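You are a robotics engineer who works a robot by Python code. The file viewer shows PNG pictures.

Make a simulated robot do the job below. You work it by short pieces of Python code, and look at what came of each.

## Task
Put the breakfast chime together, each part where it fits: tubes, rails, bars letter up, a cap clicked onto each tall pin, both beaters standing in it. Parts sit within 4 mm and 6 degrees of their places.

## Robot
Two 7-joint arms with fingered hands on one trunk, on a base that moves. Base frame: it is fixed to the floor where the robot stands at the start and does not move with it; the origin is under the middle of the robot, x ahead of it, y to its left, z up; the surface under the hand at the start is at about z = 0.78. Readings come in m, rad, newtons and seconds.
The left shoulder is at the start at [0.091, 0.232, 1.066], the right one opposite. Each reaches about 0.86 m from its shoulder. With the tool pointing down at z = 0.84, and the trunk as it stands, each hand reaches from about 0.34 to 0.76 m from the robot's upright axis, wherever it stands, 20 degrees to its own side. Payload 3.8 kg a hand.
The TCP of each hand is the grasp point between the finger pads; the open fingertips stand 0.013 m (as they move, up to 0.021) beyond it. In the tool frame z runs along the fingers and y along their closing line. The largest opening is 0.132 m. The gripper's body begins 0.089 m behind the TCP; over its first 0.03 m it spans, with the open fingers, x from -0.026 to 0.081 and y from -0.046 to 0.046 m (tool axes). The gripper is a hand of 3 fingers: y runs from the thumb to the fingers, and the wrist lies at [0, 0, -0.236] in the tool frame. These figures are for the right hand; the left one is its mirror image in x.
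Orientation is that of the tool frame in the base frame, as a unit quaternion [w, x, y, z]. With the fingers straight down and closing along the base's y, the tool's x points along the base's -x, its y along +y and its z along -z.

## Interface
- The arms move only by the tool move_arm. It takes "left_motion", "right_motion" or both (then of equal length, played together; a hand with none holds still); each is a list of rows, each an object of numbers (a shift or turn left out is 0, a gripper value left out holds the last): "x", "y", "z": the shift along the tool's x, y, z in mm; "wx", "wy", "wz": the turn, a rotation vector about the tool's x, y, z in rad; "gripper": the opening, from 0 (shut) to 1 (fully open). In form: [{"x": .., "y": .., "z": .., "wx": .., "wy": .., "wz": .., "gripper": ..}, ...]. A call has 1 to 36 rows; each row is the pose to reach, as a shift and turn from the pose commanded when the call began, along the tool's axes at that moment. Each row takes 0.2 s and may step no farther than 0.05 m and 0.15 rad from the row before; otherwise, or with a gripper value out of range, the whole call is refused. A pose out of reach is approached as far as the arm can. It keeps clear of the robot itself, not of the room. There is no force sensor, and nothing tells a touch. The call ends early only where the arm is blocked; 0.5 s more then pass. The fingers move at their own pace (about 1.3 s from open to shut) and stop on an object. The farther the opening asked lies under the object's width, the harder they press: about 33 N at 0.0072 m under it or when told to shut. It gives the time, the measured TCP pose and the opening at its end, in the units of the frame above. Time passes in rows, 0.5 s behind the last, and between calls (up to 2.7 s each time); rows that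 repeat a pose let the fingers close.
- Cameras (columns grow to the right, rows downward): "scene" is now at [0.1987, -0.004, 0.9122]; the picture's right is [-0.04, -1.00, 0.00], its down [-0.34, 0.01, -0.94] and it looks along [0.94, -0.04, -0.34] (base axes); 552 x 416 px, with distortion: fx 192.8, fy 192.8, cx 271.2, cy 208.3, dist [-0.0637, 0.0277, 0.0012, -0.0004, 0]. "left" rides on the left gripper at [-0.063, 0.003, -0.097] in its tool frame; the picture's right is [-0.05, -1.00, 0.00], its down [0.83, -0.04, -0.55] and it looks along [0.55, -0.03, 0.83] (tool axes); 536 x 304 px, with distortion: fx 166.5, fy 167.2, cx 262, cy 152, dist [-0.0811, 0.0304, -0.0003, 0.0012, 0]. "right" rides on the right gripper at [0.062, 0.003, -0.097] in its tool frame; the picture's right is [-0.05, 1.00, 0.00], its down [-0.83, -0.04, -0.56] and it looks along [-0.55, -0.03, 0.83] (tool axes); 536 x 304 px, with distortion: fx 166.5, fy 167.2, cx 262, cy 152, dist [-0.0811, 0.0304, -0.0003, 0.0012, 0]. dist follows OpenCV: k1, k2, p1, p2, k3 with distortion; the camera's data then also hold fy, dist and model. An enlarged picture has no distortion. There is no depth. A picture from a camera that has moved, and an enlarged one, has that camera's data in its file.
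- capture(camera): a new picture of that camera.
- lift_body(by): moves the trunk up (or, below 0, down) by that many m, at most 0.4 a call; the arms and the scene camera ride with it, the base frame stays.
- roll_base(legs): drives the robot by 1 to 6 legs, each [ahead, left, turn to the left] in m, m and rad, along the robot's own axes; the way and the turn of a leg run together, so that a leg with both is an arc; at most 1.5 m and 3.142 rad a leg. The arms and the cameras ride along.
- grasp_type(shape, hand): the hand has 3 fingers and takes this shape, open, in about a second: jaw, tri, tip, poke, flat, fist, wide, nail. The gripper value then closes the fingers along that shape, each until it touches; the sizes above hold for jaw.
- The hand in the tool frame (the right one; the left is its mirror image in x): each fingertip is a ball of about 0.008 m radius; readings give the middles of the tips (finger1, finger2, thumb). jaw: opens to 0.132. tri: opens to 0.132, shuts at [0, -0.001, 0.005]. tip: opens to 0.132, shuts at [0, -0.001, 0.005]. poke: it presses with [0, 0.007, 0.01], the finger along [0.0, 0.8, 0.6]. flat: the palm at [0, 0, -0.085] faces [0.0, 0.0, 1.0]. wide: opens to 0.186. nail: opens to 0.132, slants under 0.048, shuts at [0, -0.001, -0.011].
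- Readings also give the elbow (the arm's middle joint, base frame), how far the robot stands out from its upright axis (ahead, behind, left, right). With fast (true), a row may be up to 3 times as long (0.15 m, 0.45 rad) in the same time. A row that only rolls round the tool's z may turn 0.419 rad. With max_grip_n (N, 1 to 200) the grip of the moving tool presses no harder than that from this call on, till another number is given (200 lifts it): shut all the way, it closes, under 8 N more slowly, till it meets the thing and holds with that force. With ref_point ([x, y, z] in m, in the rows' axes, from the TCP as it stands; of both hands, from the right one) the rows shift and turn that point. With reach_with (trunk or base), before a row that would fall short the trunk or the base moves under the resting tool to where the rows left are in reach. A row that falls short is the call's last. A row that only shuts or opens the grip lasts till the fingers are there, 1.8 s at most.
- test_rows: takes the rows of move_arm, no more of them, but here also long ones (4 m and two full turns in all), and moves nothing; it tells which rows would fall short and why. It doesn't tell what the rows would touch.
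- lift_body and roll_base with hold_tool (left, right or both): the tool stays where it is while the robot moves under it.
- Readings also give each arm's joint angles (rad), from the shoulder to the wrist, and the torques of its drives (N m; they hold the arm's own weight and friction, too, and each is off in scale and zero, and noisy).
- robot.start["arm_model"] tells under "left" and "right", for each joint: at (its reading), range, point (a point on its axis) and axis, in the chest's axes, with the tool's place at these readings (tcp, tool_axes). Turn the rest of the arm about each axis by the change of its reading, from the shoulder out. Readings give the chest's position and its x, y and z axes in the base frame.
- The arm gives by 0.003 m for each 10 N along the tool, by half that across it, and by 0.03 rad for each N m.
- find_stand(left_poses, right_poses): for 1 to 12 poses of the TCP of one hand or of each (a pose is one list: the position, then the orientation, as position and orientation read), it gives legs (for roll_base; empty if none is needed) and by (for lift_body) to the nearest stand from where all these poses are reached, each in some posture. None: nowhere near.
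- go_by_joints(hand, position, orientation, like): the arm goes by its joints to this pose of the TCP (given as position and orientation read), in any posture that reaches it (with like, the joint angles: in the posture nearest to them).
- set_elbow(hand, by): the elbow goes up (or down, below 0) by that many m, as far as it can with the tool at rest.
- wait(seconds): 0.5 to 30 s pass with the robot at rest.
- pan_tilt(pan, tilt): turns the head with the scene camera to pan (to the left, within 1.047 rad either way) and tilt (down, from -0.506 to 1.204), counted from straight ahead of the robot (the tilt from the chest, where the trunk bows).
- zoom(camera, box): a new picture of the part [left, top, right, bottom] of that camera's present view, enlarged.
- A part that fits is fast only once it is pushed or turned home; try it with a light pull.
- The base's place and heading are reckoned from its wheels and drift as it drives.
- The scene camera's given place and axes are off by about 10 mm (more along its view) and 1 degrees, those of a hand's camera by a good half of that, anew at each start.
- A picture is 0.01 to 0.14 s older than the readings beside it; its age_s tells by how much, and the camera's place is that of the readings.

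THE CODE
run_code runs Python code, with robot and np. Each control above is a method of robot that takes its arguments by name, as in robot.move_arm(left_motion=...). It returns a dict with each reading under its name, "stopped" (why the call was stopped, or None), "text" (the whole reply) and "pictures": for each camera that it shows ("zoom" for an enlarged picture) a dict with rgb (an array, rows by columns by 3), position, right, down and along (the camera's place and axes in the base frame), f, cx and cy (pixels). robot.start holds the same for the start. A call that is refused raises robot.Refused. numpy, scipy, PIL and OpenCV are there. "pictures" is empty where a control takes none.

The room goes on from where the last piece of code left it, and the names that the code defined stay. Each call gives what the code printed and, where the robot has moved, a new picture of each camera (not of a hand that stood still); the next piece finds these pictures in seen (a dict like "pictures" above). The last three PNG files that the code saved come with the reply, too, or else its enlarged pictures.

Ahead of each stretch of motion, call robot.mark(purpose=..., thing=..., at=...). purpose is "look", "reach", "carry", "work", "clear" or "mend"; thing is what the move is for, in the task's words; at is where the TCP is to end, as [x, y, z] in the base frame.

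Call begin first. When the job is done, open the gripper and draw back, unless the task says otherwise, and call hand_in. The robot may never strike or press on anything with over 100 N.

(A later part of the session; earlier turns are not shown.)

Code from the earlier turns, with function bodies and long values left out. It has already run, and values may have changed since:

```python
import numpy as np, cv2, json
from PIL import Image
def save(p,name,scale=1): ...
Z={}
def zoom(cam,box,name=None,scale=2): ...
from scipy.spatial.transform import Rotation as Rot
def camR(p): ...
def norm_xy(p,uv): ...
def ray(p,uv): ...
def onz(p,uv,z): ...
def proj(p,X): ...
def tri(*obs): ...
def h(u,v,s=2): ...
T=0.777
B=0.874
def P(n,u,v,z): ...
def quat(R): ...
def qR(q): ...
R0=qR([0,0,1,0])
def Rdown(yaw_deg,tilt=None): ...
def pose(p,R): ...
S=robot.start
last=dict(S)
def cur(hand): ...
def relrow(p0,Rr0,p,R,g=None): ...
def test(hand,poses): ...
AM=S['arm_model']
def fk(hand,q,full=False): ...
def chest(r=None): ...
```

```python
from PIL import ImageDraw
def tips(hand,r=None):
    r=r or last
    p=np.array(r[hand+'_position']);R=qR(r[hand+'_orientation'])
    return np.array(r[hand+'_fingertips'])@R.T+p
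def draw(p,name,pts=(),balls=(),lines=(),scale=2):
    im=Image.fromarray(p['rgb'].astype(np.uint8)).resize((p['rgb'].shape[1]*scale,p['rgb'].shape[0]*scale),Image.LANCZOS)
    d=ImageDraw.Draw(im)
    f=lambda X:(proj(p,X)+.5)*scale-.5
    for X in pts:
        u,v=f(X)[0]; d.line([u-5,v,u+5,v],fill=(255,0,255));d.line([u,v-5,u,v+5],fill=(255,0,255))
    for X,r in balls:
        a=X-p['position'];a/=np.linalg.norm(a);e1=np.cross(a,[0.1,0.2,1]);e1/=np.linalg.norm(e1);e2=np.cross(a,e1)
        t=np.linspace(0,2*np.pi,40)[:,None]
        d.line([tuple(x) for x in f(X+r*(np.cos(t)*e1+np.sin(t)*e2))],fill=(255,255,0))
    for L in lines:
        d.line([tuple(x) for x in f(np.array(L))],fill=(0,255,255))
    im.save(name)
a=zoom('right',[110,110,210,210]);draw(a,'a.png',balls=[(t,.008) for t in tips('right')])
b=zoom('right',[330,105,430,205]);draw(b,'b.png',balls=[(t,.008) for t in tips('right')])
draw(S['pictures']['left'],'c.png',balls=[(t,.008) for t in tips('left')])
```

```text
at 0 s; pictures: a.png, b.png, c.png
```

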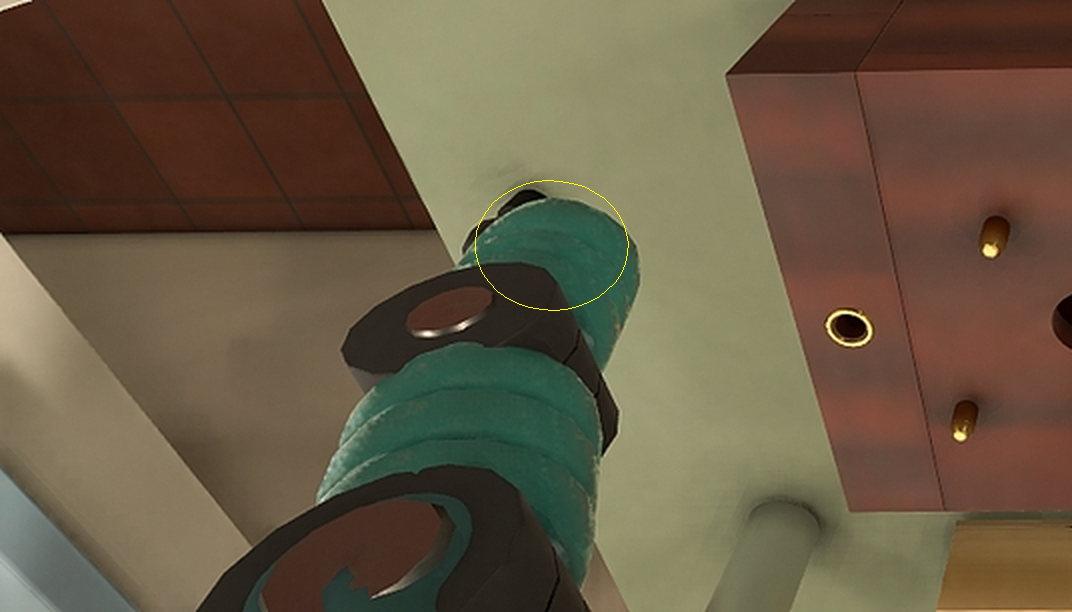

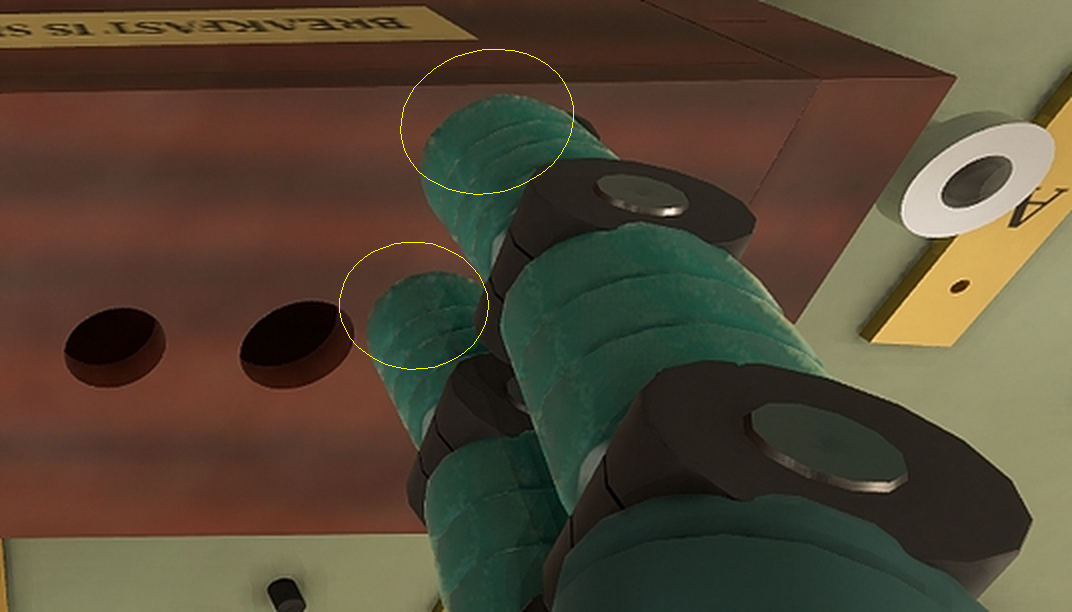

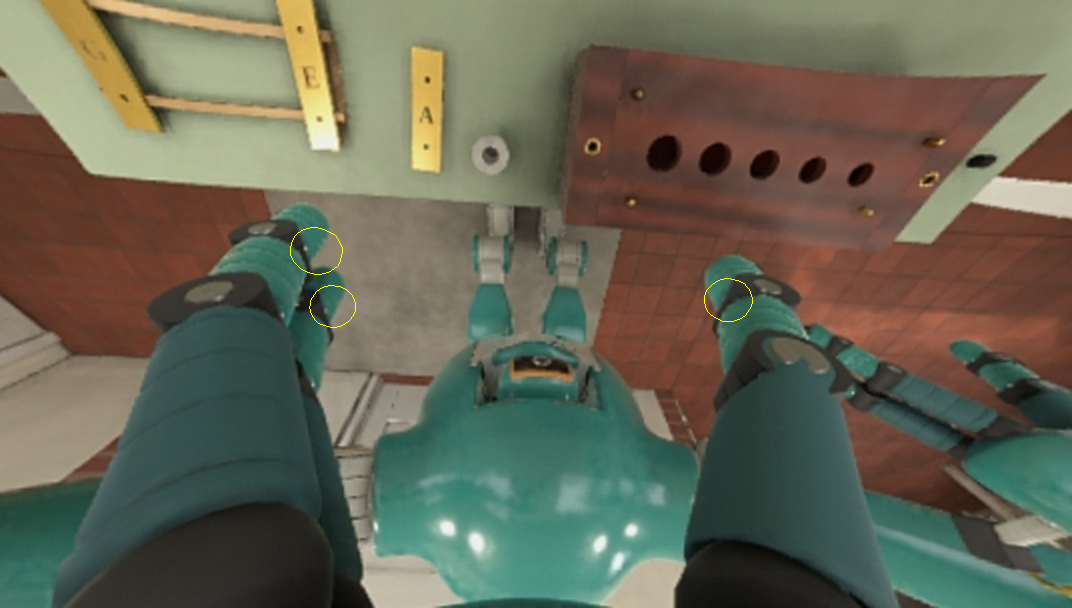

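```python
def rel(st,p,R):
    bx,by,hd,up=st
    Rz=Rot.from_euler('z',-hd,degrees=True).as_matrix()
    return Rz@(np.array(p)-[bx,by,up]),Rz@R
def tst(hand,st,seq):
    t=test(hand,[rel(st,p,Rdown(y)) for p,y in seq]).split('\n')[0]
    return t[:260]
for st in [(0.12,-0.18,0,0.08),(0.10,-0.18,0,0.05),(0.12,-0.14,0,0.08)]:
    print(st)
    for y in (90,-90):
        print(' Ta',y,tst('left',st,[([0.43,0.075,0.95],y),([0.43,0.075,0.82],y),([0.43,0.075,0.98],y),([0.445,-0.337,0.98],y),([0.445,-0.337,0.885],y)]))
        print(' Tc',y,tst('left',st,[([0.75,0.12,0.95],y),([0.75,0.12,0.84],y),([0.7,0.1,0.99],y),([0.448,-0.224,0.99],y),([0.448,-0.224,0.885],y)]))
        print(' Td',y,tst('left',st,[([0.74,-0.112,0.95],y),([0.764,-0.112,0.85],y),([0.74,-0.1,0.99],y),([0.449,-0.167,0.99],y),([0.449,-0.167,0.885],y)]))
        print(' Te',y,tst('right',st,[([0.646,-0.522,0.97],y),([0.646,-0.522,0.86],y),([0.6,-0.5,1.0],y),([0.45,-0.11,1.0],y),([0.45,-0.11,0.885],y)]))
```

```text
(0.12, -0.18, 0, 0.08)
 Ta 90 left hand would fall short: row 1, 2, 3, 4 (row 1: joint 4 at its end (1 is at the shoulder); short by 0.051 m and 0.209 rad; another posture of the arm reaches the last pose; with reach_with the robot looks for a place from which the rows are in reach)
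 Tc 90 every row is in reach
 Td 90 every row is in reach
 Te 90 right hand would fall short: row 4, 5 (row 4: joint 2 at its end (1 is at the shoulder); short by 0.217 m and 0.0 rad; another posture of the arm reaches the last pose; with reach_with the robot looks for a place from which the rows are in reach)
 Ta -90 left hand would fall short: row 1, 2, 3, 4 (row 1: joint 4, 6 at its end (1 is at the shoulder); short by 0.03 m and 0.122 rad; another posture of the arm reaches the last pose; with reach_with the robot looks for a place from which the rows are in reach)
 Tc -90 every row is in reach
 Td -90 every row is in reach
 Te -90 right hand would fall short: row 4, 5 (row 4: joint 2 at its end (1 is at the shoulder); short by 0.217 m and 0.0 rad; another posture of the arm reaches the last pose; with reach_with the robot looks for a place from which the rows are in reach)
(0.1, -0.18, 0, 0.05)
 Ta 90 every row is in reach
 Tc 90 every row is in reach
 Td 90 every row is in reach
 Te 90 right hand would fall short: row 4, 5 (row 4: joint 2 at its end (1 is at the shoulder); short by 0.226 m and 0.0 rad; another posture of the arm reaches the last pose; with reach_with the robot looks for a place from which the rows are in reach)
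 Ta -90 every row is in reach
 Tc -90 every row is in reach
 Td -90 every row is in reach
 Te -90 right hand would fall short: row 4, 5 (row 4: joint 2 at its end (1 is at the shoulder); short by 0.228 m and 0.0 rad; another posture of the arm reaches the last pose; with reach_with the robot looks for a place from which the rows are in reach)
(0.12, -0.14, 0, 0.08)
 Ta 90 left hand would fall short: row 1, 2, 3, 4, 5 (row 1: joint 4 at its end (1 is at the shoulder); short by 0.04 m and 0.175 rad; the last pose is in reach with the trunk moved by 0.05 m; with reach_with the robot looks for a place from which the rows are in rea
 Tc 90 every row is in reach
 Td 90 every row is in reach
 Te 90 right hand would fall short: row 4, 5 (row 4: joint 2 at its end (1 is at the shoulder); short by 0.169 m and 0.0 rad; another posture of the arm reaches the last pose; with reach_with the robot looks for a place from which the rows are in reach)
 Ta -90 left hand would fall short: row 1, 2, 3, 4, 5 (row 1: joint 4, 6 at its end (1 is at the shoulder); short by 0.029 m and 0.122 rad; the last pose is in reach with the trunk moved by 0.05 m; with reach_with the robot looks for a place from which the rows are in
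 Tc -90 every row is in reach
 Td -90 every row is in reach
 Te -90 right hand would fall short: row 4, 5 (row 4: joint 2 at its end (1 is at the shoulder); short by 0.169 m and 0.0 rad; another posture of the arm reaches the last pose; with reach_with the robot looks for a place from which the rows are in reach)
at 0 s; pictures: scene
```

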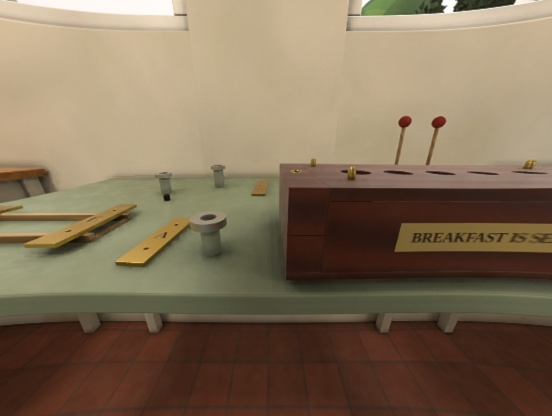

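```python
LOG=[]
def upd(r):
    global last
    if r.get('stopped'): print('STOPPED:',r['stopped'])
    for k,v in r.items():
        if k not in('pictures','text'): last[k]=v
    LOG.append({k:v for k,v in r.items() if k!='pictures'})
    return r
# keep the start pictures with the readings that go with them
PIC={}
def keep(name,p,cam,stand):
    p=dict(p); p['cam']=cam; p['stand']=stand; p['state']={k:v for k,v in last.items() if k not in('pictures','arm_model','text')}; p['view']=(cam,len(LOG))
    PIC[name]=p; return p
STAND=0
for k,v in Z.items(): keep(k,v,{'l':'left','r':'right','s':'scene'}[k[0]],0)
keep('r0g',a,'right',0);keep('r0h',b,'right',0)
def zm(cam,box,name,scale=2,show=True):
    z=robot.zoom(camera=cam,box=[int(round(v)) for v in box])['pictures']['zoom']
    p=keep(name,z,cam,STAND)
    if show: save(p,name+'.png',scale)
    return p
def tiles(cam,tag):
    # enlarged tiles of the whole view, for later measuring
    W,H=(552,416) if cam=='scene' else (536,304)
    out=[]
    for j in range(4):
        for i in range(4):
            out.append(zm(cam,[i*W/4,j*H/4,(i+1)*W/4,(j+1)*H/4],f'{tag}_{j}{i}',show=False))
    return out
import time;t0=time.time()
for c,tg in (('left','L0'),('right','R0'),('scene','S0')):
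    keep(tg,S['pictures'][c],c,0); tiles(c,tg)
print(time.time()-t0)
robot.mark(purpose='reach',thing='tubes',at=[0.54,-0.145,1.2])
r=upd(robot.lift_body(by=0.05)); print(r['text'])
r=upd(robot.roll_base(legs=[[0.10,-0.18,0]])); STAND=1
r=upd(robot.pan_tilt(pan=0.0,tilt=0.5)); print(r['text'])
```

```text
23.798295497894287
clock: 1.2
left_position: [0.4384, 0.0348, 1.198]
left_orientation: [0.0, -0.001, 1.0, 0.0]
left_opening: 0.1318
left_shape: jaw
left_fingertips: [[-0.0116, 0.0741, 0.0047], [0.0117, 0.0745, 0.0049], [0.0001, -0.0754, 0.004]]
left_joint angles: [2.48, 0.791, -1.143, 1.368, -1.063, 2.007, -0.265]
left_joint torques: [11.76, 2.89, 7.78, 0.09, -0.16, 0.2, -0.07]
left_elbow: [0.3443, 0.2842, 1.2942]
right_position: [0.3166, -0.3073, 1.0776]
right_orientation: [-0.001, 0.0, 1.0, 0.0]
right_opening: 0.1321
right_shape: jaw
right_fingertips: [[0.0124, 0.0747, 0.0049], [-0.0124, 0.0736, 0.0047], [0.0001, -0.0748, 0.0042]]
right_joint angles: [0.602, 2.077, 0.394, 2.169, 2.29, -1.716, -0.688]
right_joint torques: [4.52, 9.47, 4.95, -3.24, 0.12, -0.07, 0.02]
right_elbow: [0.1128, -0.5174, 1.2544]
trunk travel left (down, up): [-0.4, 0.082]
robot x, y, heading: [0.0011, 0.0046, -0.008]
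stands out: [0.526, 0.28, 0.355, 0.595]
chest position: [0.0345, 0.0002, 1.1006]
chest axes: [[0.9144, 0.0001, -0.4048], [0.0, 1.0, 0.0001], [0.4048, -0.0001, 0.9144]]
head pan, tilt: [-0.038, 0.344]
clock: 4.9
left_position: [0.5382, -0.1517, 1.1989]
left_orientation: [0.001, 0.0, 1.0, 0.0]
left_opening: 0.1318
left_shape: jaw
left_fingertips: [[-0.0116, 0.0741, 0.0047], [0.0117, 0.0745, 0.0049], [0.0001, -0.0754, 0.004]]
left_joint angles: [2.482, 0.789, -1.143, 1.368, -1.063, 2.009, -0.265]
left_joint torques: [11.38, 3.34, 7.41, 0.01, -0.06, 0.05, -0.03]
left_elbow: [0.4425, 0.0976, 1.2953]
right_position: [0.4144, -0.4933, 1.0786]
right_orientation: [0.0, 0.0, 1.0, 0.0]
right_opening: 0.1321
right_shape: jaw
right_fingertips: [[0.0124, 0.0747, 0.0049], [-0.0124, 0.0736, 0.0047], [0.0001, -0.0748, 0.0042]]
right_joint angles: [0.604, 2.075, 0.396, 2.169, 2.29, -1.717, -0.688]
right_joint torques: [4.49, 9.74, 4.82, -3.23, 0.03, 0.05, -0.04]
right_elbow: [0.2126, -0.704, 1.2525]
trunk travel left (down, up): [-0.4, 0.082]
robot x, y, heading: [0.0998, -0.1896, -0.004]
stands out: [0.525, 0.28, 0.354, 0.595]
chest position: [0.1339, -0.1868, 1.1008]
chest axes: [[0.9146, -0.0011, -0.4044], [0.0012, 1.0, 0.0], [0.4044, -0.0005, 0.9146]]
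head pan, tilt: [-0.002, 0.499]
at 5 s; pictures: scene, right, left, 106_zoom.png, 107_zoom.png, 108_zoom.png
```

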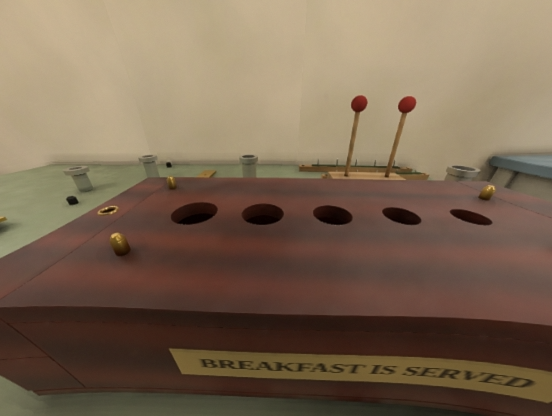

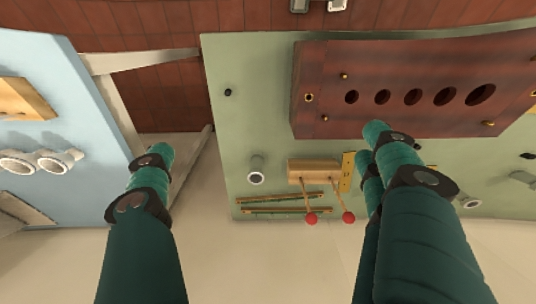

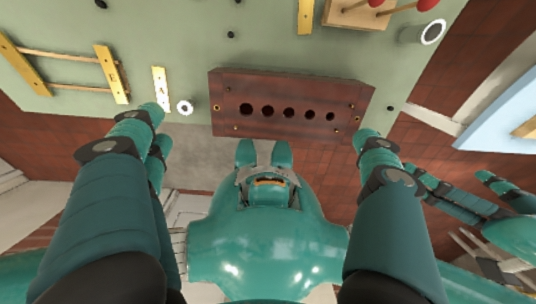

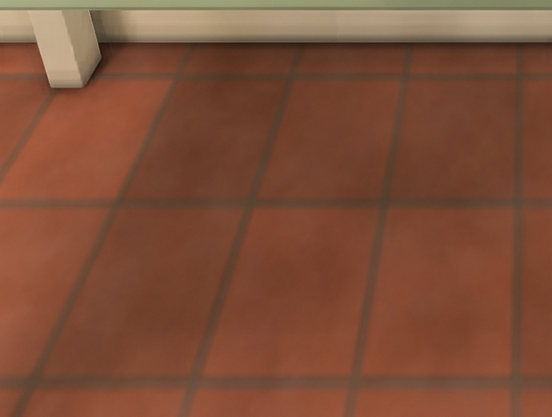

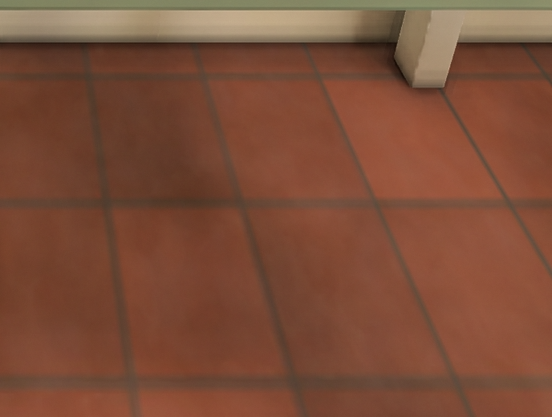

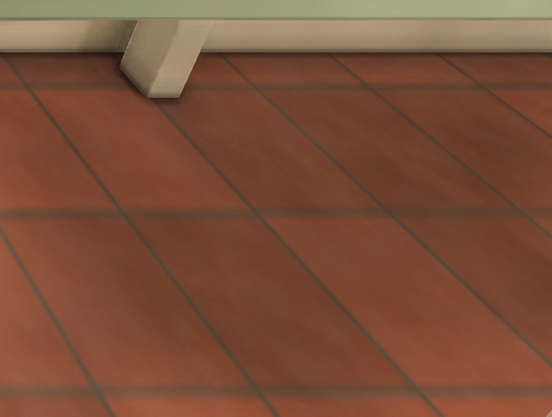

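```python
for c,tg in (('left','L1'),('right','R1'),('scene','S1')):
    keep(tg,seen[c],c,1); tiles(c,tg)
zm('right',[0,60,140,220],'r1a')
zm('right',[220,140,380,235],'r1b')
zm('left',[80,0,330,145],'l1a')
print(PIC['S1']['position'])
```

```text
[ 0.3027 -0.1866  0.9522]
at 5 s; pictures: r1a.png, r1b.png, l1a.png
```

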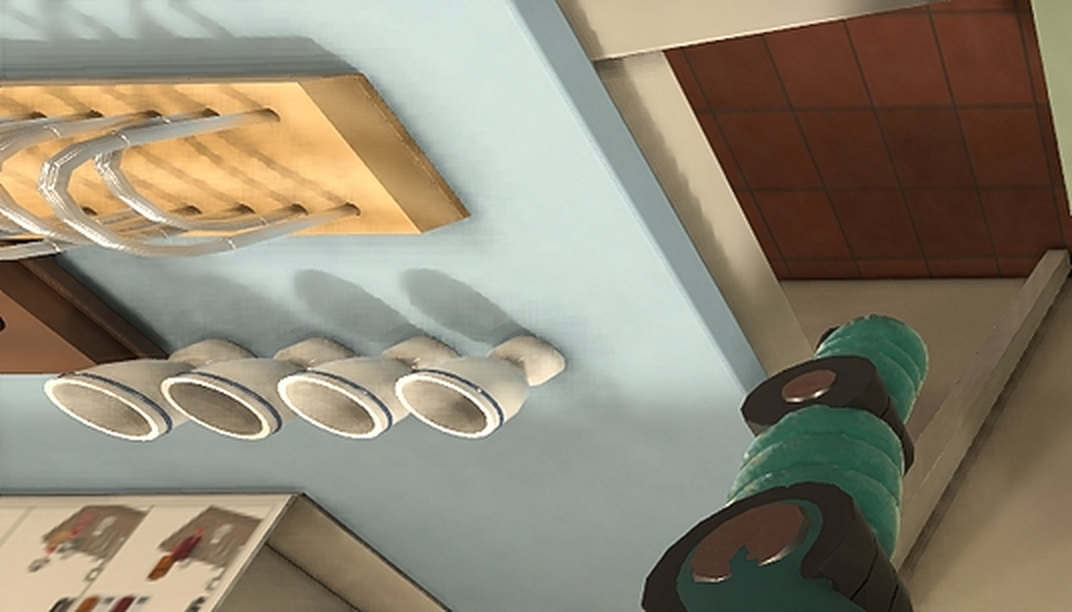

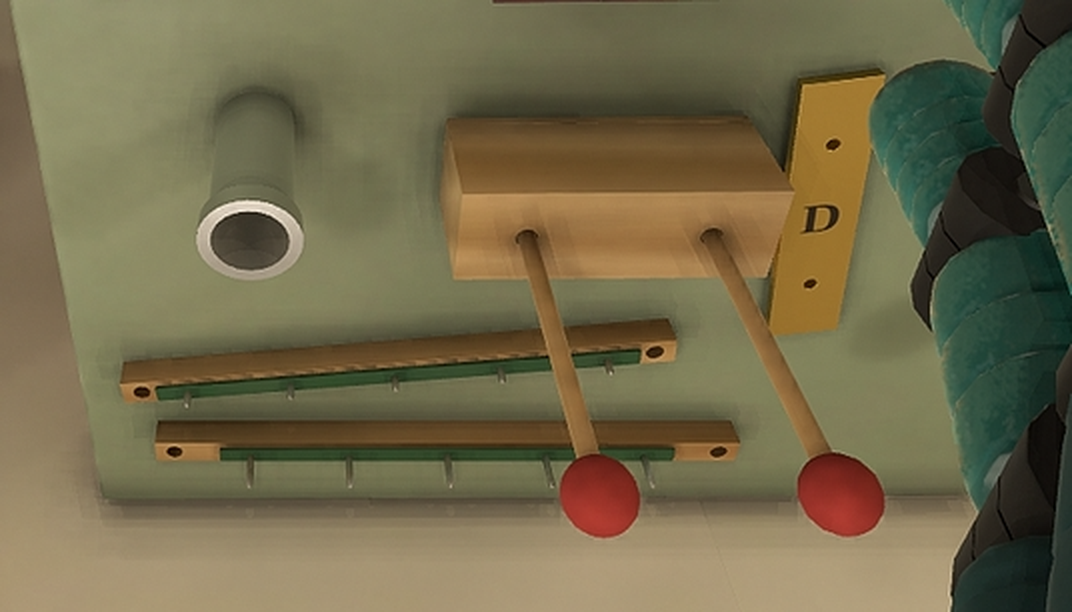

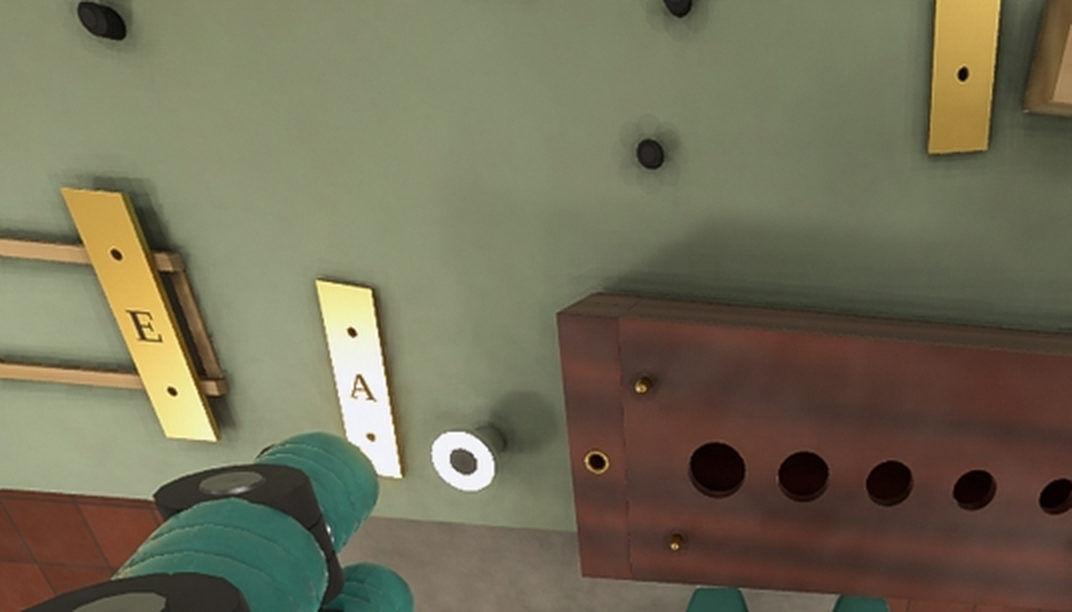

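```python
for n in ('L0','L1','R0','R1'):
    p=PIC[n];hd=p['cam'];s=p['state'];R=qR(s[hd+'_orientation'])
    cp,cR=chest(s);pf,Rf=fk(hd,s[hd+'_joint angles'])
    print(n,R.T@(p['position']-s[hd+'_position']),R.T@(p['position']-(cp+cR@pf)),Rot.from_matrix(R.T@camR(p)).as_rotvec(),Rot.from_matrix((cR@Rf).T@camR(p)).as_rotvec(),p['view'])
print([ (k,round(PIC[k]['f'])) for k in PIC if k.startswith('L1_')])
src=r'''
import numpy as np, cv2
from scipy.spatial.transform import Rotation as Rot
from scipy.ndimage import map_coordinates, gaussian_filter1d
def rv(w): return cv2.Rodrigues(np.asarray(w,float).reshape(3,1))[0]
def Rz(a): c,s=np.cos(a),np.sin(a); return np.array([[c,-s,0],[s,c,0],[0,0,1.]])
class Par(dict):
    def __init__(s): super().__init__(); s.prior={}
    def add(s,k,v,sig,mean=None):
        v=np.array(v,float).ravel(); s[k]=v.copy()
        s.prior[k]=(v.copy() if mean is None else np.array(mean,float),np.ones(len(v))*np.array(sig,float))
def solve(P,blocks,free,iters=8,verbose=False):
    free=[k for k in dict.fromkeys(free)]
    off={};n=0
    for k in free: off[k]=n;n+=len(P[k])
    bl=[b for b in blocks if any(k in off for k in b['keys'])]
    for it in range(iters):
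        H=np.zeros((n,n));g=np.zeros(n);cost=0
        for k in free:
            m,s=P.prior[k];i=np.arange(off[k],off[k]+len(m));H[i,i]+=1/s**2;g[i]+=(P[k]-m)/s**2
        for b in bl:
            r=b['f'](P)
            if len(r)==0: continue
            w=1/(1+(r/b.get('c',1.5))**2)*b.get('w',1.)
            idx=[];J=[]
            for k in dict.fromkeys(b['keys']):
                if k not in off: continue
                for j in range(len(P[k])):
                    P[k][j]+=1e-6;J.append((b['f'](P)-r)/1e-6);P[k][j]-=1e-6;idx.append(off[k]+j)
            J=np.array(J).T;H[np.ix_(idx,idx)]+=J.T@(J*w[:,None]);g[idx]+=J.T@(w*r);cost+=(w*r*r).sum()
        d=-np.linalg.solve(H,g)
        for k in free: P[k]+=d[off[k]:off[k]+len(P[k])]
        if verbose: print(it,cost,np.abs(d).max())
        if np.abs(d).max()<2e-6: break
    C=np.linalg.inv(H);sd=np.sqrt(np.diag(C))
    return {k:sd[off[k]:off[k]+len(P[k])] for k in free}
def unit(v): return v/np.linalg.norm(v,axis=-1,keepdims=True)
def circ(c,r,t,R=np.eye(3)): return c+r*(np.cos(t)[:,None]*R[:,0]+np.sin(t)[:,None]*R[:,1])
def seg(a,b,t): return np.asarray(a)+t[:,None]*(np.asarray(b)-np.asarray(a))
def cylsil(a,b,r,side,t,C):
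    a=np.asarray(a);b=np.asarray(b);ax=unit(b-a);v=C-a;v=v-ax*(v@ax);d=np.linalg.norm(v);v=v/d
    s=min(r/d,.99);return seg(a,b,t)+r*(s*v+side*np.sqrt(1-s*s)*np.cross(ax,v))
def sphsil(c,r,t,C,up):
    v=C-c;d=np.linalg.norm(v);v=v/d;e1=unit(up-v*(up@v));e2=np.cross(v,e1);s=r/d
    return c+r*(s*v+np.sqrt(1-s*s)*(np.cos(t)[:,None]*e1+np.sin(t)[:,None]*e2))
'''
open('ba.py','w').write(src); exec(src)
```

```text
L0 [-0.0622  0.0046 -0.0987] [-0.064   0.0055 -0.0971] [-0.4515  0.4759 -1.5731] [-0.4503  0.4774 -1.5726] ('left', 0)
L1 [-0.063   0.0033 -0.0958] [-0.0629  0.004  -0.0955] [-0.452  0.478 -1.57 ] [-0.451   0.4782 -1.5718] ('left', 3)
R0 [ 0.0612  0.0028 -0.0959] [ 0.0598  0.0035 -0.0952] [-0.4518 -0.4759  1.5715] [-0.4512 -0.475   1.5728] ('right', 0)
R1 [ 0.0613  0.0039 -0.0979] [ 0.0616  0.0046 -0.0972] [-0.4507 -0.4752  1.5713] [-0.4505 -0.4739  1.5708] ('right', 3)
[('L1_00', 606), ('L1_01', 615), ('L1_02', 617), ('L1_03', 604), ('L1_10', 640), ('L1_11', 634), ('L1_12', 634), ('L1_13', 641), ('L1_20', 639), ('L1_21', 633), ('L1_22', 633), ('L1_23', 641), ('L1_30', 604), ('L1_31', 613), ('L1_32', 616), ('L1_33', 603)]
at 5 s; pictures: none, as the robot has not moved
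```

```python
src2=r'''
NOM={'left':(np.array([-0.0628,0.0036,-0.097]),rv([-0.4514,0.4770,-1.5715])),'right':(np.array([0.0615,0.0034,-0.097]),rv([-0.4512,-0.4755,1.5714]))}
def meanR(Rs): return Rot.from_matrix(np.array(Rs)).mean().as_matrix()
def fused(hand,s,pic=None):
    ps=[np.array(s[hand+'_position'])];Rs=[qR(s[hand+'_orientation'])]
    cp,cR=chest(s);pf,Rf=fk(hand,s[hand+'_joint angles']);pf=cp+cR@pf
    if np.linalg.norm(pf-ps[0])<0.004: ps.append(pf);Rs.append(cR@Rf)
    if pic is not None:
        Rs.append(Rot.from_matrix(camR(pic)).as_matrix()@NOM[hand][1].T)
        ps.append(pic['position']-meanR(Rs)@NOM[hand][0])
    return np.mean(ps,0),meanR(Rs)
VIEW={}
def vname(p): return 'v_%s_%d'%p['view']
def getview(p):
    n=vname(p)
    if n not in VIEW:
        cam=p['cam'];st='stand%d'%p['stand']
        if cam=='scene': p0,R_=np.array(p['position']),Rot.from_matrix(camR(p)).as_matrix()
        else: p0,R_=fused(cam,p['state'],p)
        VIEW[n]=dict(name=n,cam=cam,p=p0,R=R_,st=st,keys=[n,'he_'+cam,st],state=p['state'])
        PR.add(n,np.zeros(6),[.0007]*3+[.0015]*3)
    return VIEW[n]
def vpics(V): return [p for p in PIC.values() if vname(p)==V['name']]
def toW(P,st,p,R):
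    s=P[st];Rs=Rz(s[2]);return Rs@p+[s[0],s[1],0],Rs@R
def fromW(P,st,p,R):
    s=P[st];Rs=Rz(s[2]);return Rs.T@(p-np.array([s[0],s[1],0])),Rs.T@R
def toolpose(P,V):
    d=P[V['name']];return toW(P,V['st'],V['p']+d[:3],rv(d[3:])@V['R'])
def campose(P,V):
    p,R=toolpose(P,V);e=P['he_'+V['cam']]
    if V['cam']=='scene': return p+R@e[:3],R@rv(e[3:])
    t,Rc=NOM[V['cam']];return p+R@(t+e[:3]),R@rv(e[3:])@Rc
def nproj(C,Rc,X):
    c=(X-C)@Rc;return c[:,:2]/np.maximum(c[:,2:],1e-3)
def cpic(p):
    C,Rc=campose(PR,getview(p));q=dict(p);q.update(position=C,right=Rc[:,0],down=Rc[:,1],along=Rc[:,2]);return q
def fimg(p):
    if 'fl' not in p: p['fl']=cv2.GaussianBlur(np.sqrt(p['rgb'].astype(np.float32)/255.)*255,(0,0),0.6)
    return p['fl']
def teal(c): return (c[...,1]>c[...,0]*1.17)&(c[...,2]>c[...,0]*1.12)
def detect(V,curve,t,keys,rng=0.01,pol=0,thr=4,tag='',sig=0.4,noteal=True,w=1.,chan=None):
    """curve(P,t,C)->points. rng: search range in rad. pol: +1 brighter along the normal"""
    C,Rc=campose(PR,V);X=curve(PR,t,C)
    x=nproj(C,Rc,X);T_=unit(nproj(C,Rc,curve(PR,t+1e-4,C))-x+1e-15);N=np.c_[T_[:,1],-T_[:,0]]
    front=((X-C)@Rc)[:,2]>0.02
    pics=sorted([p for p in vpics(V) if 'dist' not in p],key=lambda p:-p['f'])
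    done=~front;out=[]
    for p in pics:
        H,W=p['rgb'].shape[:2];f=p['f'];uv=x*f+[p['cx'],p['cy']];m=rng*f+3
        ok=(~done)&(uv[:,0]>m*abs(N[:,0])+2)&(uv[:,0]<W-3-m*abs(N[:,0]))&(uv[:,1]>m*abs(N[:,1])+2)&(uv[:,1]<H-3-m*abs(N[:,1]))
        if not ok.any(): continue
        done|=ok;im=fimg(p);s=np.arange(-m,m+.01,.25);ii=np.where(ok)[0]
        pts=uv[ii][:,None,None,:]+s[None,:,None,None]*N[ii][:,None,None,:]+np.array([-1,0,1.])[None,None,:,None]*T_[ii][:,None,None,:]
        prof=np.stack([map_coordinates(im[...,c],[pts[...,1],pts[...,0]],order=1,mode='nearest').mean(2) for c in range(3)],-1)
        lin=prof**2/255.
        g=gaussian_filter1d(prof,2.,axis=1,order=1)*4
        gl=gaussian_filter1d(lin,2.,axis=1,order=1)*4
        if chan is None:
            mag=np.linalg.norm(g,axis=2);ml=np.linalg.norm(gl,axis=2);sg=g.sum(2)
        else:
            sg=g@np.array(chan,float);mag=abs(sg);ml=abs(gl@np.array(chan,float))
        if pol: mag=mag*(sg*pol>0)
        sc=mag*np.exp(-.5*(s/(rng*f*.9))**2)*(abs(s)<=rng*f)
        for a,i in enumerate(ii):
            j=int(sc[a].argmax())
            if mag[a,j]<thr: continue
            lo,hi=max(j-4,1),min(j+5,len(s)-1);j=lo+int(ml[a,lo:hi].argmax())
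            y0,y1,y2=ml[a,j-1:j+2]
            if y1<y0 or y1<y2: continue
            if noteal and teal(prof[a,max(j-10,0):j+11]).any(): continue
            d=s[j]+.25*.5*(y0-y2)/(y0-2*y1+y2-1e-9)
            out.append((t[i],*(x[i]+N[i]*d/f),*N[i],max(sig/f,0.00025)))
    o=np.array(out).reshape(-1,6)
    def fn(P):
        if len(o)==0: return np.zeros(0)
        C,Rc=campose(P,V);return ((nproj(C,Rc,curve(P,o[:,0],C))-o[:,1:3])*o[:,3:5]).sum(1)/o[:,5]
    return dict(f=fn,keys=V['keys']+list(keys),o=o,V=V,curve=curve,t=t,tag=tag,w=w*min(1,12/max(len(o),1)))
def ptobs(p,uv,fun,keys,sig=1.,tag=''):
    V=getview(p);x=norm_xy(p,uv);s=sig/p['f']
    def fn(P):
        C,Rc=campose(P,V);return ((nproj(C,Rc,np.atleast_2d(fun(P)))[0]-x)/s)
    return dict(f=fn,keys=V['keys']+list(keys),V=V,tag=tag,c=3.)
def overlay(p,blocks,name,scale=2,extra=()):
    V=getview(p);C,Rc=campose(PR,V);q=cpic(p)
    im=Image.fromarray(p['rgb'].astype(np.uint8)).resize((p['rgb'].shape[1]*scale,p['rgb'].shape[0]*scale),Image.LANCZOS);d=ImageDraw.Draw(im)
    f=lambda X:(proj(q,X)+.5)*scale-.5
    for b in blocks:
        if b.get('V') is not V or 'o' not in b: continue
        X=b['curve'](PR,b['t'],C)
        if (((X-C)@Rc)[:,2]>0.02).all(): d.line([tuple(u) for u in f(X)],fill=(0,255,255))
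        if len(b['o']):
            r=b['f'](PR)
            for u,e in zip(f(C+np.c_[b['o'][:,1:3],np.ones(len(r))]@Rc.T),r): d.ellipse([u[0]-1,u[1]-1,u[0]+1,u[1]+1],fill=(255,255,0) if abs(e)<2.5 else (255,0,0))
    for X in extra:
        X=np.atleast_2d(X);U=f(X)
        if len(X)==1: u,v=U[0];d.line([u-5,v,u+5,v],fill=(255,0,255));d.line([u,v-5,u,v+5],fill=(255,0,255))
        else: d.line([tuple(u) for u in U],fill=(255,0,255))
    im.save(name)
def B2W(P,X): b=P['box'];return np.asarray(X,float)@Rz(b[3]).T+b[:3]
def holeB(P,i): return np.array([0,(2-i)*P['boxg'][0],0])
def boxedges(V,rng,holes=range(5),pegs=range(4),socks=(1,-1),outline=True):
    bl=[];tc=np.linspace(0,2*np.pi,40);tl=np.linspace(.03,.97,50)
    for i in holes:
        bl.append(detect(V,lambda P,t,C,i=i:B2W(P,circ(holeB(P,i),P['hr'][i],t)),tc,['box','boxg','hr'],rng,pol=-1,tag='h%d'%i,thr=3))
    for sgn in socks:
        bl.append(detect(V,lambda P,t,C,s=sgn:B2W(P,circ(np.array([0,s*P['boxg'][3],P['boxg'][6]]),P['boxg'][4],t)),tc,['box','boxg'],min(rng,0.008),pol=1,tag='sock',thr=8,w=.5))
    if outline:
        cs=[(1,1),(1,-1),(-1,-1),(-1,1)]
        for k in range(4):
            a,b=cs[k],cs[(k+1)%4]
            cn=lambda P,c:B2W(P,[c[0]*P['boxg'][2]+P['boxg'][7],c[1]*P['boxg'][1],0])
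            bl.append(detect(V,lambda P,t,C,a=a,b=b,cn=cn:seg(cn(P,a),cn(P,b),t),tl,['box','boxg'],rng,tag='edge%d'%k,thr=3))
    for k in pegs:
        pg=lambda P,z,k=k:B2W(P,[P['pegs'][2*k],P['pegs'][2*k+1],z])
        C,_=campose(PR,V);v=unit(C-pg(PR,0))
        for sd in (1,-1):
            bl.append(detect(V,lambda P,t,C,sd=sd,pg=pg:cylsil(pg(P,0.001),pg(P,0.009),P['pegg'][0],sd,t,C),np.linspace(0,1,8),['box','pegs','pegg'],min(rng,0.008),tag='peg%d'%k,chan=[0,1,-.5],thr=3,w=.7))
    return bl
'''
open('ba2.py','w').write(src2); exec(src2)
PR=Par()
PR.add('he_left',np.zeros(6),[.005]*3+[.008]*3);PR.add('he_right',np.zeros(6),[.005]*3+[.008]*3);PR.add('he_scene',np.zeros(6),[.01,.01,.015]+[.015]*3)
PR.add('stand0',np.zeros(3),[.008,.008,.015]);PR.add('stand1',np.zeros(3),[1e-6]*3)
PR.add('box',[0.448,-0.2243,0.874,-0.022],[.02,.02,.01,.05])
PR.add('boxg',[0.0567,0.207,0.085,0.1905,0.0075,0.005,0.0005,0],[.003,.005,.005,.005,.002,.002,.001,.002])
PR.add('hr',[0.0175,0.0162,0.015,0.0137,0.0125],.003)
PR.add('pegs',[0.051,0.156,0.034,-0.158,-0.052,0.138,-0.038,-0.14],.01);PR.add('pegg',[0.0042,0.016],.002)
# hand-picked points first
PT=[]
hole=lambda i:(lambda P:B2W(P,holeB(P,i)))
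sock=lambda s:(lambda P:B2W(P,[0,s*P['boxg'][3],0]))
corner=lambda a,b:(lambda P:B2W(P,[a*P['boxg'][2]+P['boxg'][7],b*P['boxg'][1],0]))
K=['box','boxg']
def add(n,uv,fun,keys=K,s=2,sig=1.): PT.append(ptobs(PIC[n],h(*uv,s),fun,keys,sig,tag=n))
for uv,f in [((135,304),sock(1)),((278,316),hole(0)),((381,324),hole(1)),((484,333),hole(2)),((584,342),hole(3)),((683,351),hole(4)),((816,363),sock(-1)),((135,95),corner(1,1)),((80,458),corner(-1,1)),((986,180),corner(1,-1)),((737,505),corner(-1,-1))]: add('l0b',uv,f)
for uv,f in [((852,421),hole(4)),((1002,420),hole(3)),((650,426),sock(-1)),((549,215),corner(-1,-1)),((650,579),corner(1,-1))]: add('r0d',uv,f)
for uv,f in [((115,347),hole(2)),((296,345),hole(1)),((956,76),corner(-1,1))]: add('r0h',uv,f)
for uv,f in [((597,461),sock(1)),((717,469),hole(0)),((803,476),hole(1)),((889,483),hole(2)),((974,489),hole(3)),((557,313),corner(1,1)),((582,575),corner(-1,1))]: add('l1a',uv,f)
for uv,f in [((309,97),sock(-1)),((352,96.5),hole(4)),((382,97),hole(3)),((413,97),hole(2)),((445,96),hole(1)),((480,95),hole(0))]: add('R1',uv,f,s=1)
for uv,f in [((107,210),sock(1)),((194,213),hole(0)),((263,214),hole(1)),((333,215),hole(2)),((402,216),hole(3)),((471,217),hole(4)),((147,178),corner(1,1))]: add('S1',uv,f,s=1)
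for uv,f in [((297,171.5),sock(1)),((356,171.5),hole(0)),((398,172),hole(1)),((441,173),hole(2)),((484,173.5),hole(3)),((279,163),corner(1,1)),((289,188),corner(-1,1))]: add('S0',uv,f,s=1)
sd=solve(PR,PT,list(PR))
for k in PR: print(k,PR[k],sd[k])
print([ (b['tag'],np.round(b['f'](PR),1).tolist()) for b in PT if abs(b['f'](PR)).max()>1.2])
```

```text
he_left [ 0.0048  0.0001 -0.0035 -0.0014  0.0012  0.004 ] [0.0037 0.0037 0.0035 0.0032 0.0052 0.0052]
he_right [-0.0012 -0.0024  0.0051  0.004   0.0045 -0.0021] [0.0037 0.0038 0.0033 0.0033 0.006  0.0052]
he_scene [-0.0096 -0.0067  0.0044 -0.0055 -0.0032 -0.0019] [0.0038 0.0042 0.0035 0.0067 0.0058 0.0035]
stand0 [ 0.0017 -0.0013 -0.0028] [0.0017 0.0024 0.0035]
stand1 [-0.  0.  0.] [0. 0. 0.]
box [ 0.4424 -0.2264  0.8775 -0.0309] [0.0034 0.0035 0.004  0.0057]
boxg [ 0.0565  0.2066  0.0849  0.1899  0.0075  0.005   0.0005 -0.0002] [0.0006 0.002  0.0009 0.0018 0.002  0.002  0.001  0.0004]
hr [0.0175 0.0162 0.015  0.0137 0.0125] [0.003 0.003 0.003 0.003 0.003]
pegs [ 0.051  0.156  0.034 -0.158 -0.052  0.138 -0.038 -0.14 ] [0.01 0.01 0.01 0.01 0.01 0.01 0.01 0.01]
pegg [0.0042 0.016 ] [0.002 0.002]
v_left_0 [ 0.0001 -0.0001 -0.0001 -0.0001 -0.0003 -0.0002] [0.0007 0.0006 0.0007 0.0014 0.0014 0.0015]
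v_right_0 [-0.0001  0.0001 -0.      0.0001  0.0002  0.0002] [0.0006 0.0007 0.0007 0.0014 0.0015 0.0014]
v_left_3 [-0.0002  0.0001  0.0001  0.0002  0.0003  0.    ] [0.0007 0.0006 0.0007 0.0014 0.0014 0.0015]
v_right_3 [ 0.0001 -0.0001 -0.0001 -0.0002 -0.0001 -0.0002] [0.0006 0.0007 0.0007 0.0014 0.0015 0.0014]
v_scene_3 [ 0.0001  0.0001  0.0004 -0.     -0.0004 -0.    ] [0.0007 0.0006 0.0006 0.0015 0.0015 0.0015]
v_scene_0 [-0.     -0.     -0.0004  0.      0.0004  0.    ] [0.0007 0.0006 0.0006 0.0015 0.0015 0.0015]
[]
at 5 s; pictures: none, as the robot has not moved
```

```python
BL={}
def redo_box(Vs,rng,**kw):
    for V in Vs: BL[('box',V['name'])]=boxedges(V,rng,**kw)
def allbl(): return [b for v in BL.values() for b in v]
def rms(bl):
    r=np.concatenate([b['f'](PR) for b in bl]); return len(r),round(float(np.median(abs(r))),2),round(float((abs(r)>2.5).mean()),2)
Vs=list(VIEW.values())
redo_box(Vs,0.012,pegs=[])
sd=solve(PR,PT+allbl(),list(PR))
# pegs by hand first
pegtop=lambda k:(lambda P:B2W(P,[P['pegs'][2*k],P['pegs'][2*k+1],P['pegg'][1]-0.002]))
KP=['box','pegs','pegg']
for uv,k in [((230,196),0),((835,290),1),((211,413),2),((702,427),3)]: add('l0b',uv,pegtop(k),KP,sig=2)
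for uv,k in [((742,513),1),((768,360),3)]: add('r0d',uv,pegtop(k),KP,sig=2)
for uv,k in [((171,179),0),((490,187),1),((118,237),2)]: add('S1',uv,pegtop(k),KP,s=1,sig=1.5)
sd=solve(PR,PT+allbl(),list(PR))
redo_box(Vs,0.008);sd=solve(PR,allbl(),list(PR))
redo_box(Vs,0.004);sd=solve(PR,allbl(),list(PR))
for k in PR:
    if not k.startswith('v_'): print(k,PR[k]*1000,sd[k]*1000)
for k,v in BL.items(): print(k,rms(v))
overlay(PIC['S1_11'],allbl(),'a.png');overlay(PIC['L0_02'],allbl(),'b.png');overlay(PIC['R1_12'],allbl(),'c.png')
```

```text
he_left [ 4.8721  0.3087 -1.9135  1.096   4.6375  1.9528] [3.1943 3.5384 3.2215 1.1535 1.4408 4.7187]
he_right [ 0.4091 -2.0675  4.8995  3.7218  1.2136 -3.9179] [3.2944 3.6521 2.9929 1.0852 1.2478 4.7188]
he_scene [-8.4643 -6.9717  2.2632 -2.1062 -4.4398 -1.4404] [3.4897 3.4729 3.1365 1.0845 4.3692 2.1786]
stand0 [ 2.2187 -1.9006 -3.53  ] [1.3744 1.5906 1.1776]
stand1 [-0.  0.  0.] [0.001 0.001 0.001]
box [ 441.5075 -226.9357  879.3954  -30.0487] [3.0332 3.3391 3.457  4.713 ]
boxg [ 56.2637 205.9558  85.3175 188.8748   7.1268   5.       1.0163  -0.0246] [0.4286 1.5685 0.6504 1.439  0.062  2.     0.0433 0.024 ]
hr [18.6174 17.1116 15.6263 14.1371 12.6421] [0.1439 0.1323 0.1211 0.1098 0.0988]
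pegs [  50.5709  156.304    34.8029 -156.1833  -49.7817  138.3634  -36.5358 -138.5123] [0.393  1.1916 0.2706 1.1912 0.3819 1.0562 0.2893 1.0588]
pegg [ 3.7782 16.    ] [0.0322 2.    ]
('box', 'v_left_0') (518, 0.34, 0.05)
('box', 'v_right_0') (405, 0.21, 0.06)
('box', 'v_left_3') (493, 0.25, 0.06)
('box', 'v_right_3') (449, 0.26, 0.03)
('box', 'v_scene_3') (346, 0.24, 0.06)
('box', 'v_scene_0') (393, 0.29, 0.12)
at 5 s; pictures: a.png, b.png, c.png
```

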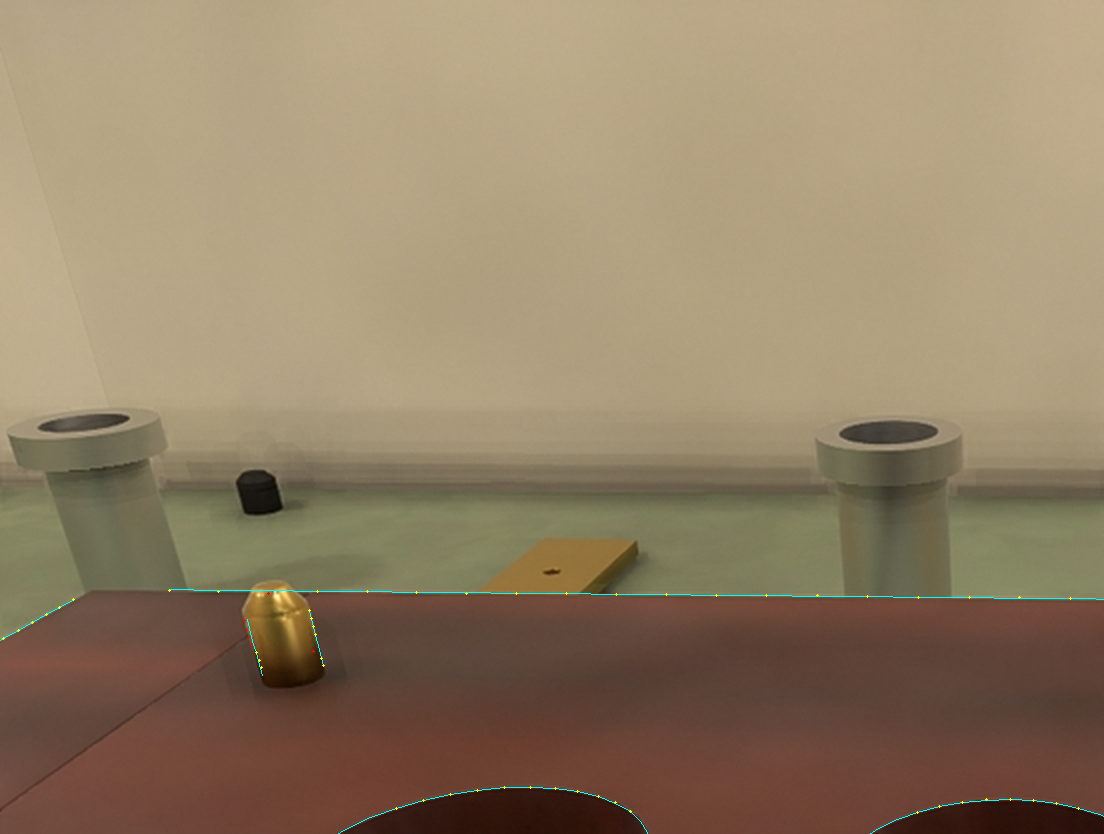

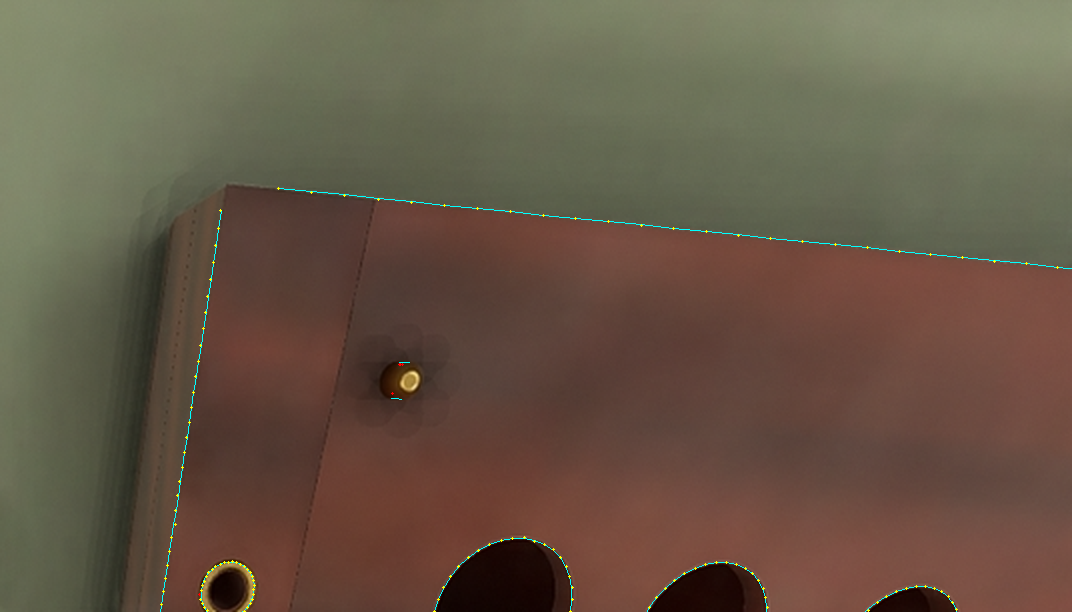

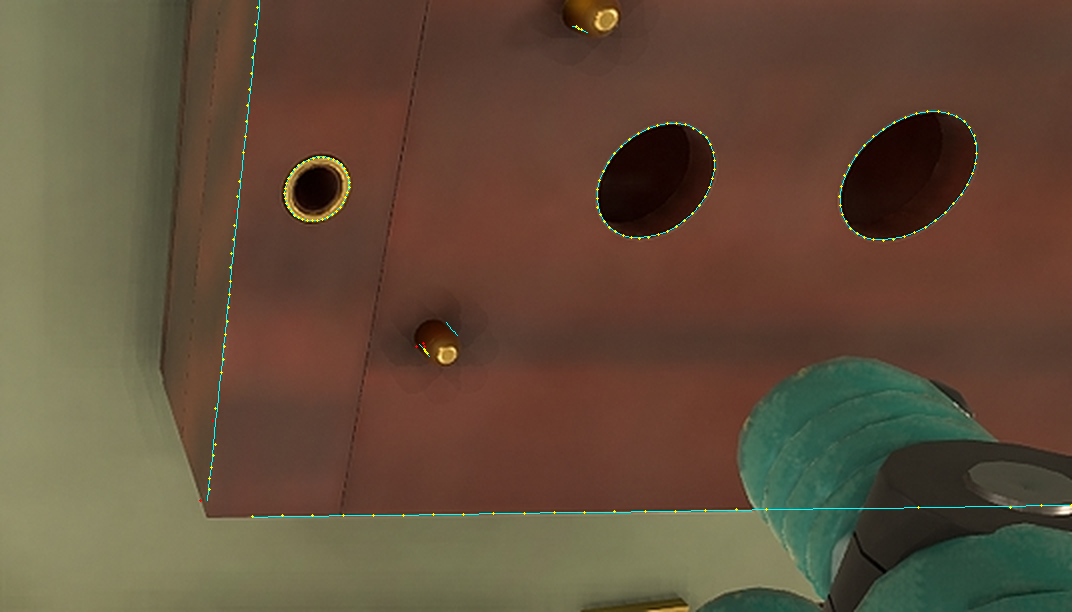

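```python
PR.add('table',[0.781],.006)
def addp(n,uv,fun,keys,s=2,sig=1.): return ptobs(PIC[n],h(*uv,s),fun,keys,sig,tag=n)
# tube: x,y,length,r_body,r_inner
for k,v in dict(a=[0.422,0.07,0.047,0.011,0.009],b=[0.67,0.24,0.054,0.0125,0.0105],c=[0.74,0.12,0.06,0.014,0.012],d=[0.755,-0.115,0.07,0.0155,0.0135],e=[0.64,-0.522,0.075,0.017,0.015]).items():
    PR.add('tube'+k,v,[.05,.05,.02,.004,.004])
PR.add('fl',[0.021,0.010],.003)
ttop=lambda k:(lambda P:np.array([P['tube'+k][0],P['tube'+k][1],P['table'][0]+P['tube'+k][2]]))
tbot=lambda k:(lambda P:np.array([P['tube'+k][0],P['tube'+k][1],P['table'][0]]))
TP=[]
def tp(k,n,uv,s=2,bot=False): TP.append(addp(n,uv,(tbot if bot else ttop)(k),['tube'+k,'table'],s,sig=4 if bot else 1.5))
tp('a','l0a',(968,323));tp('a','r0b',(498,181));tp('a','s0b',(549,467));tp('a','l1a',(463,461));tp('a','s0b',(574,703),bot=True)
tp('b','s0b',(234,163));tp('b','S1',(78.5,168.5),1);tp('b','r0b',(548,532));tp('b','s0b',(258,297),bot=True)
tp('c','s0b',(614,114));tp('c','S1_11',(85,422));tp('c','s0b',(626,257),bot=True)
tp('d','r0c',(335,439));tp('d','S1_11',(889,432));tp('d','r0a',(918,304));tp('d','r0c',(290,305),bot=True)
tp('e','r0a',(162,219));tp('e','r1b',(250,240));tp('e','S1',(461.5,168.5),1);tp('e','r1b',(255,120),bot=True)
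TK=['tube'+k for k in 'abcde']+['table']
solve(PR,TP,TK)
for k in TK: print(k,PR[k])
def tube_edges(V,k,rng,fr=None,keys=None,body=True):
    # fr(P)-> top centre, R (z up along the axis)
    kk='tube'+k
    if fr is None: fr=lambda P:(ttop(k)(P),np.eye(3));keys=['table']
    keys=list(keys)+[kk,'fl'];bl=[];tc=np.linspace(0,2*np.pi,36)
    def pt(P,z): c,R=fr(P);return c+R[:,2]*z
    bl.append(detect(V,lambda P,t,C:circ(fr(P)[0],P[kk][4],t,fr(P)[1]),tc,keys,rng,pol=-1,tag='in',thr=5))
    bl.append(detect(V,lambda P,t,C:circ(fr(P)[0],P['fl'][0],t,fr(P)[1]),tc,keys,min(rng,.006),tag='out',thr=4))
    if body:
        for sd in (1,-1):
            bl.append(detect(V,lambda P,t,C,sd=sd:cylsil(pt(P,-0.022),pt(P,-P[kk][2]+0.003),P[kk][3],sd,t,C),np.linspace(0,1,12),keys,min(rng,.008),tag='body',thr=2))
    return bl
tv=dict(a=['v_left_0','v_right_0','v_scene_0','v_left_3'],b=['v_scene_0','v_scene_3'],c=['v_scene_0','v_scene_3'],d=['v_right_0','v_scene_3'],e=['v_right_0','v_right_3','v_scene_3','v_left_3'])
for rng in (0.008,0.005,0.003):
    for k,vs in tv.items():
        for v in vs: BL[('tube'+k,v)]=tube_edges(VIEW[v],k,rng,body=('scene' in v or 'right' in v) and (k,v)!=('a','v_right_0'))
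    sd=solve(PR,allbl()+TP,TK+['fl'])
for k in TK+['fl']: print(k,PR[k]*1000,sd[k]*1000)
overlay(PIC['s0b'],allbl(),'a.png');overlay(PIC['r0a'],allbl(),'b.png');overlay(PIC['S1_11'],allbl(),'c.png')
```

```text
tubea [0.4245 0.0707 0.0478 0.011  0.009 ]
tubeb [0.7197 0.2692 0.0555 0.0125 0.0105]
tubec [0.7924 0.1396 0.0646 0.014  0.012 ]
tubed [ 0.7491 -0.1247  0.0714  0.0155  0.0135]
tubee [ 0.638  -0.523   0.0793  0.017   0.015 ]
table [0.7804]
tubea [424.2502  70.4491  48.1416  11.9278   9.9129] [0.0489 0.0303 1.2935 0.0313 0.0406]
tubeb [724.9969 271.9816  54.9439  13.2996  11.1845] [0.1356 0.1168 1.2942 0.0306 0.115 ]
tubec [791.4203 139.3894  64.731   14.73    12.6773] [0.2084 0.1081 1.2946 0.0422 0.1411]
tubed [ 749.4824 -124.4897   71.601    16.3874   14.4342] [0.2491 0.0708 1.2959 0.0497 0.0963]
tubee [ 637.0684 -522.9329   80.9598   17.9283   15.9719] [0.0478 0.0388 1.2938 0.0456 0.0414]
table [780.3741] [1.2933]
fl [21.4597 10.    ] [0.027 3.   ]
at 5 s; pictures: a.png, b.png, c.png
```

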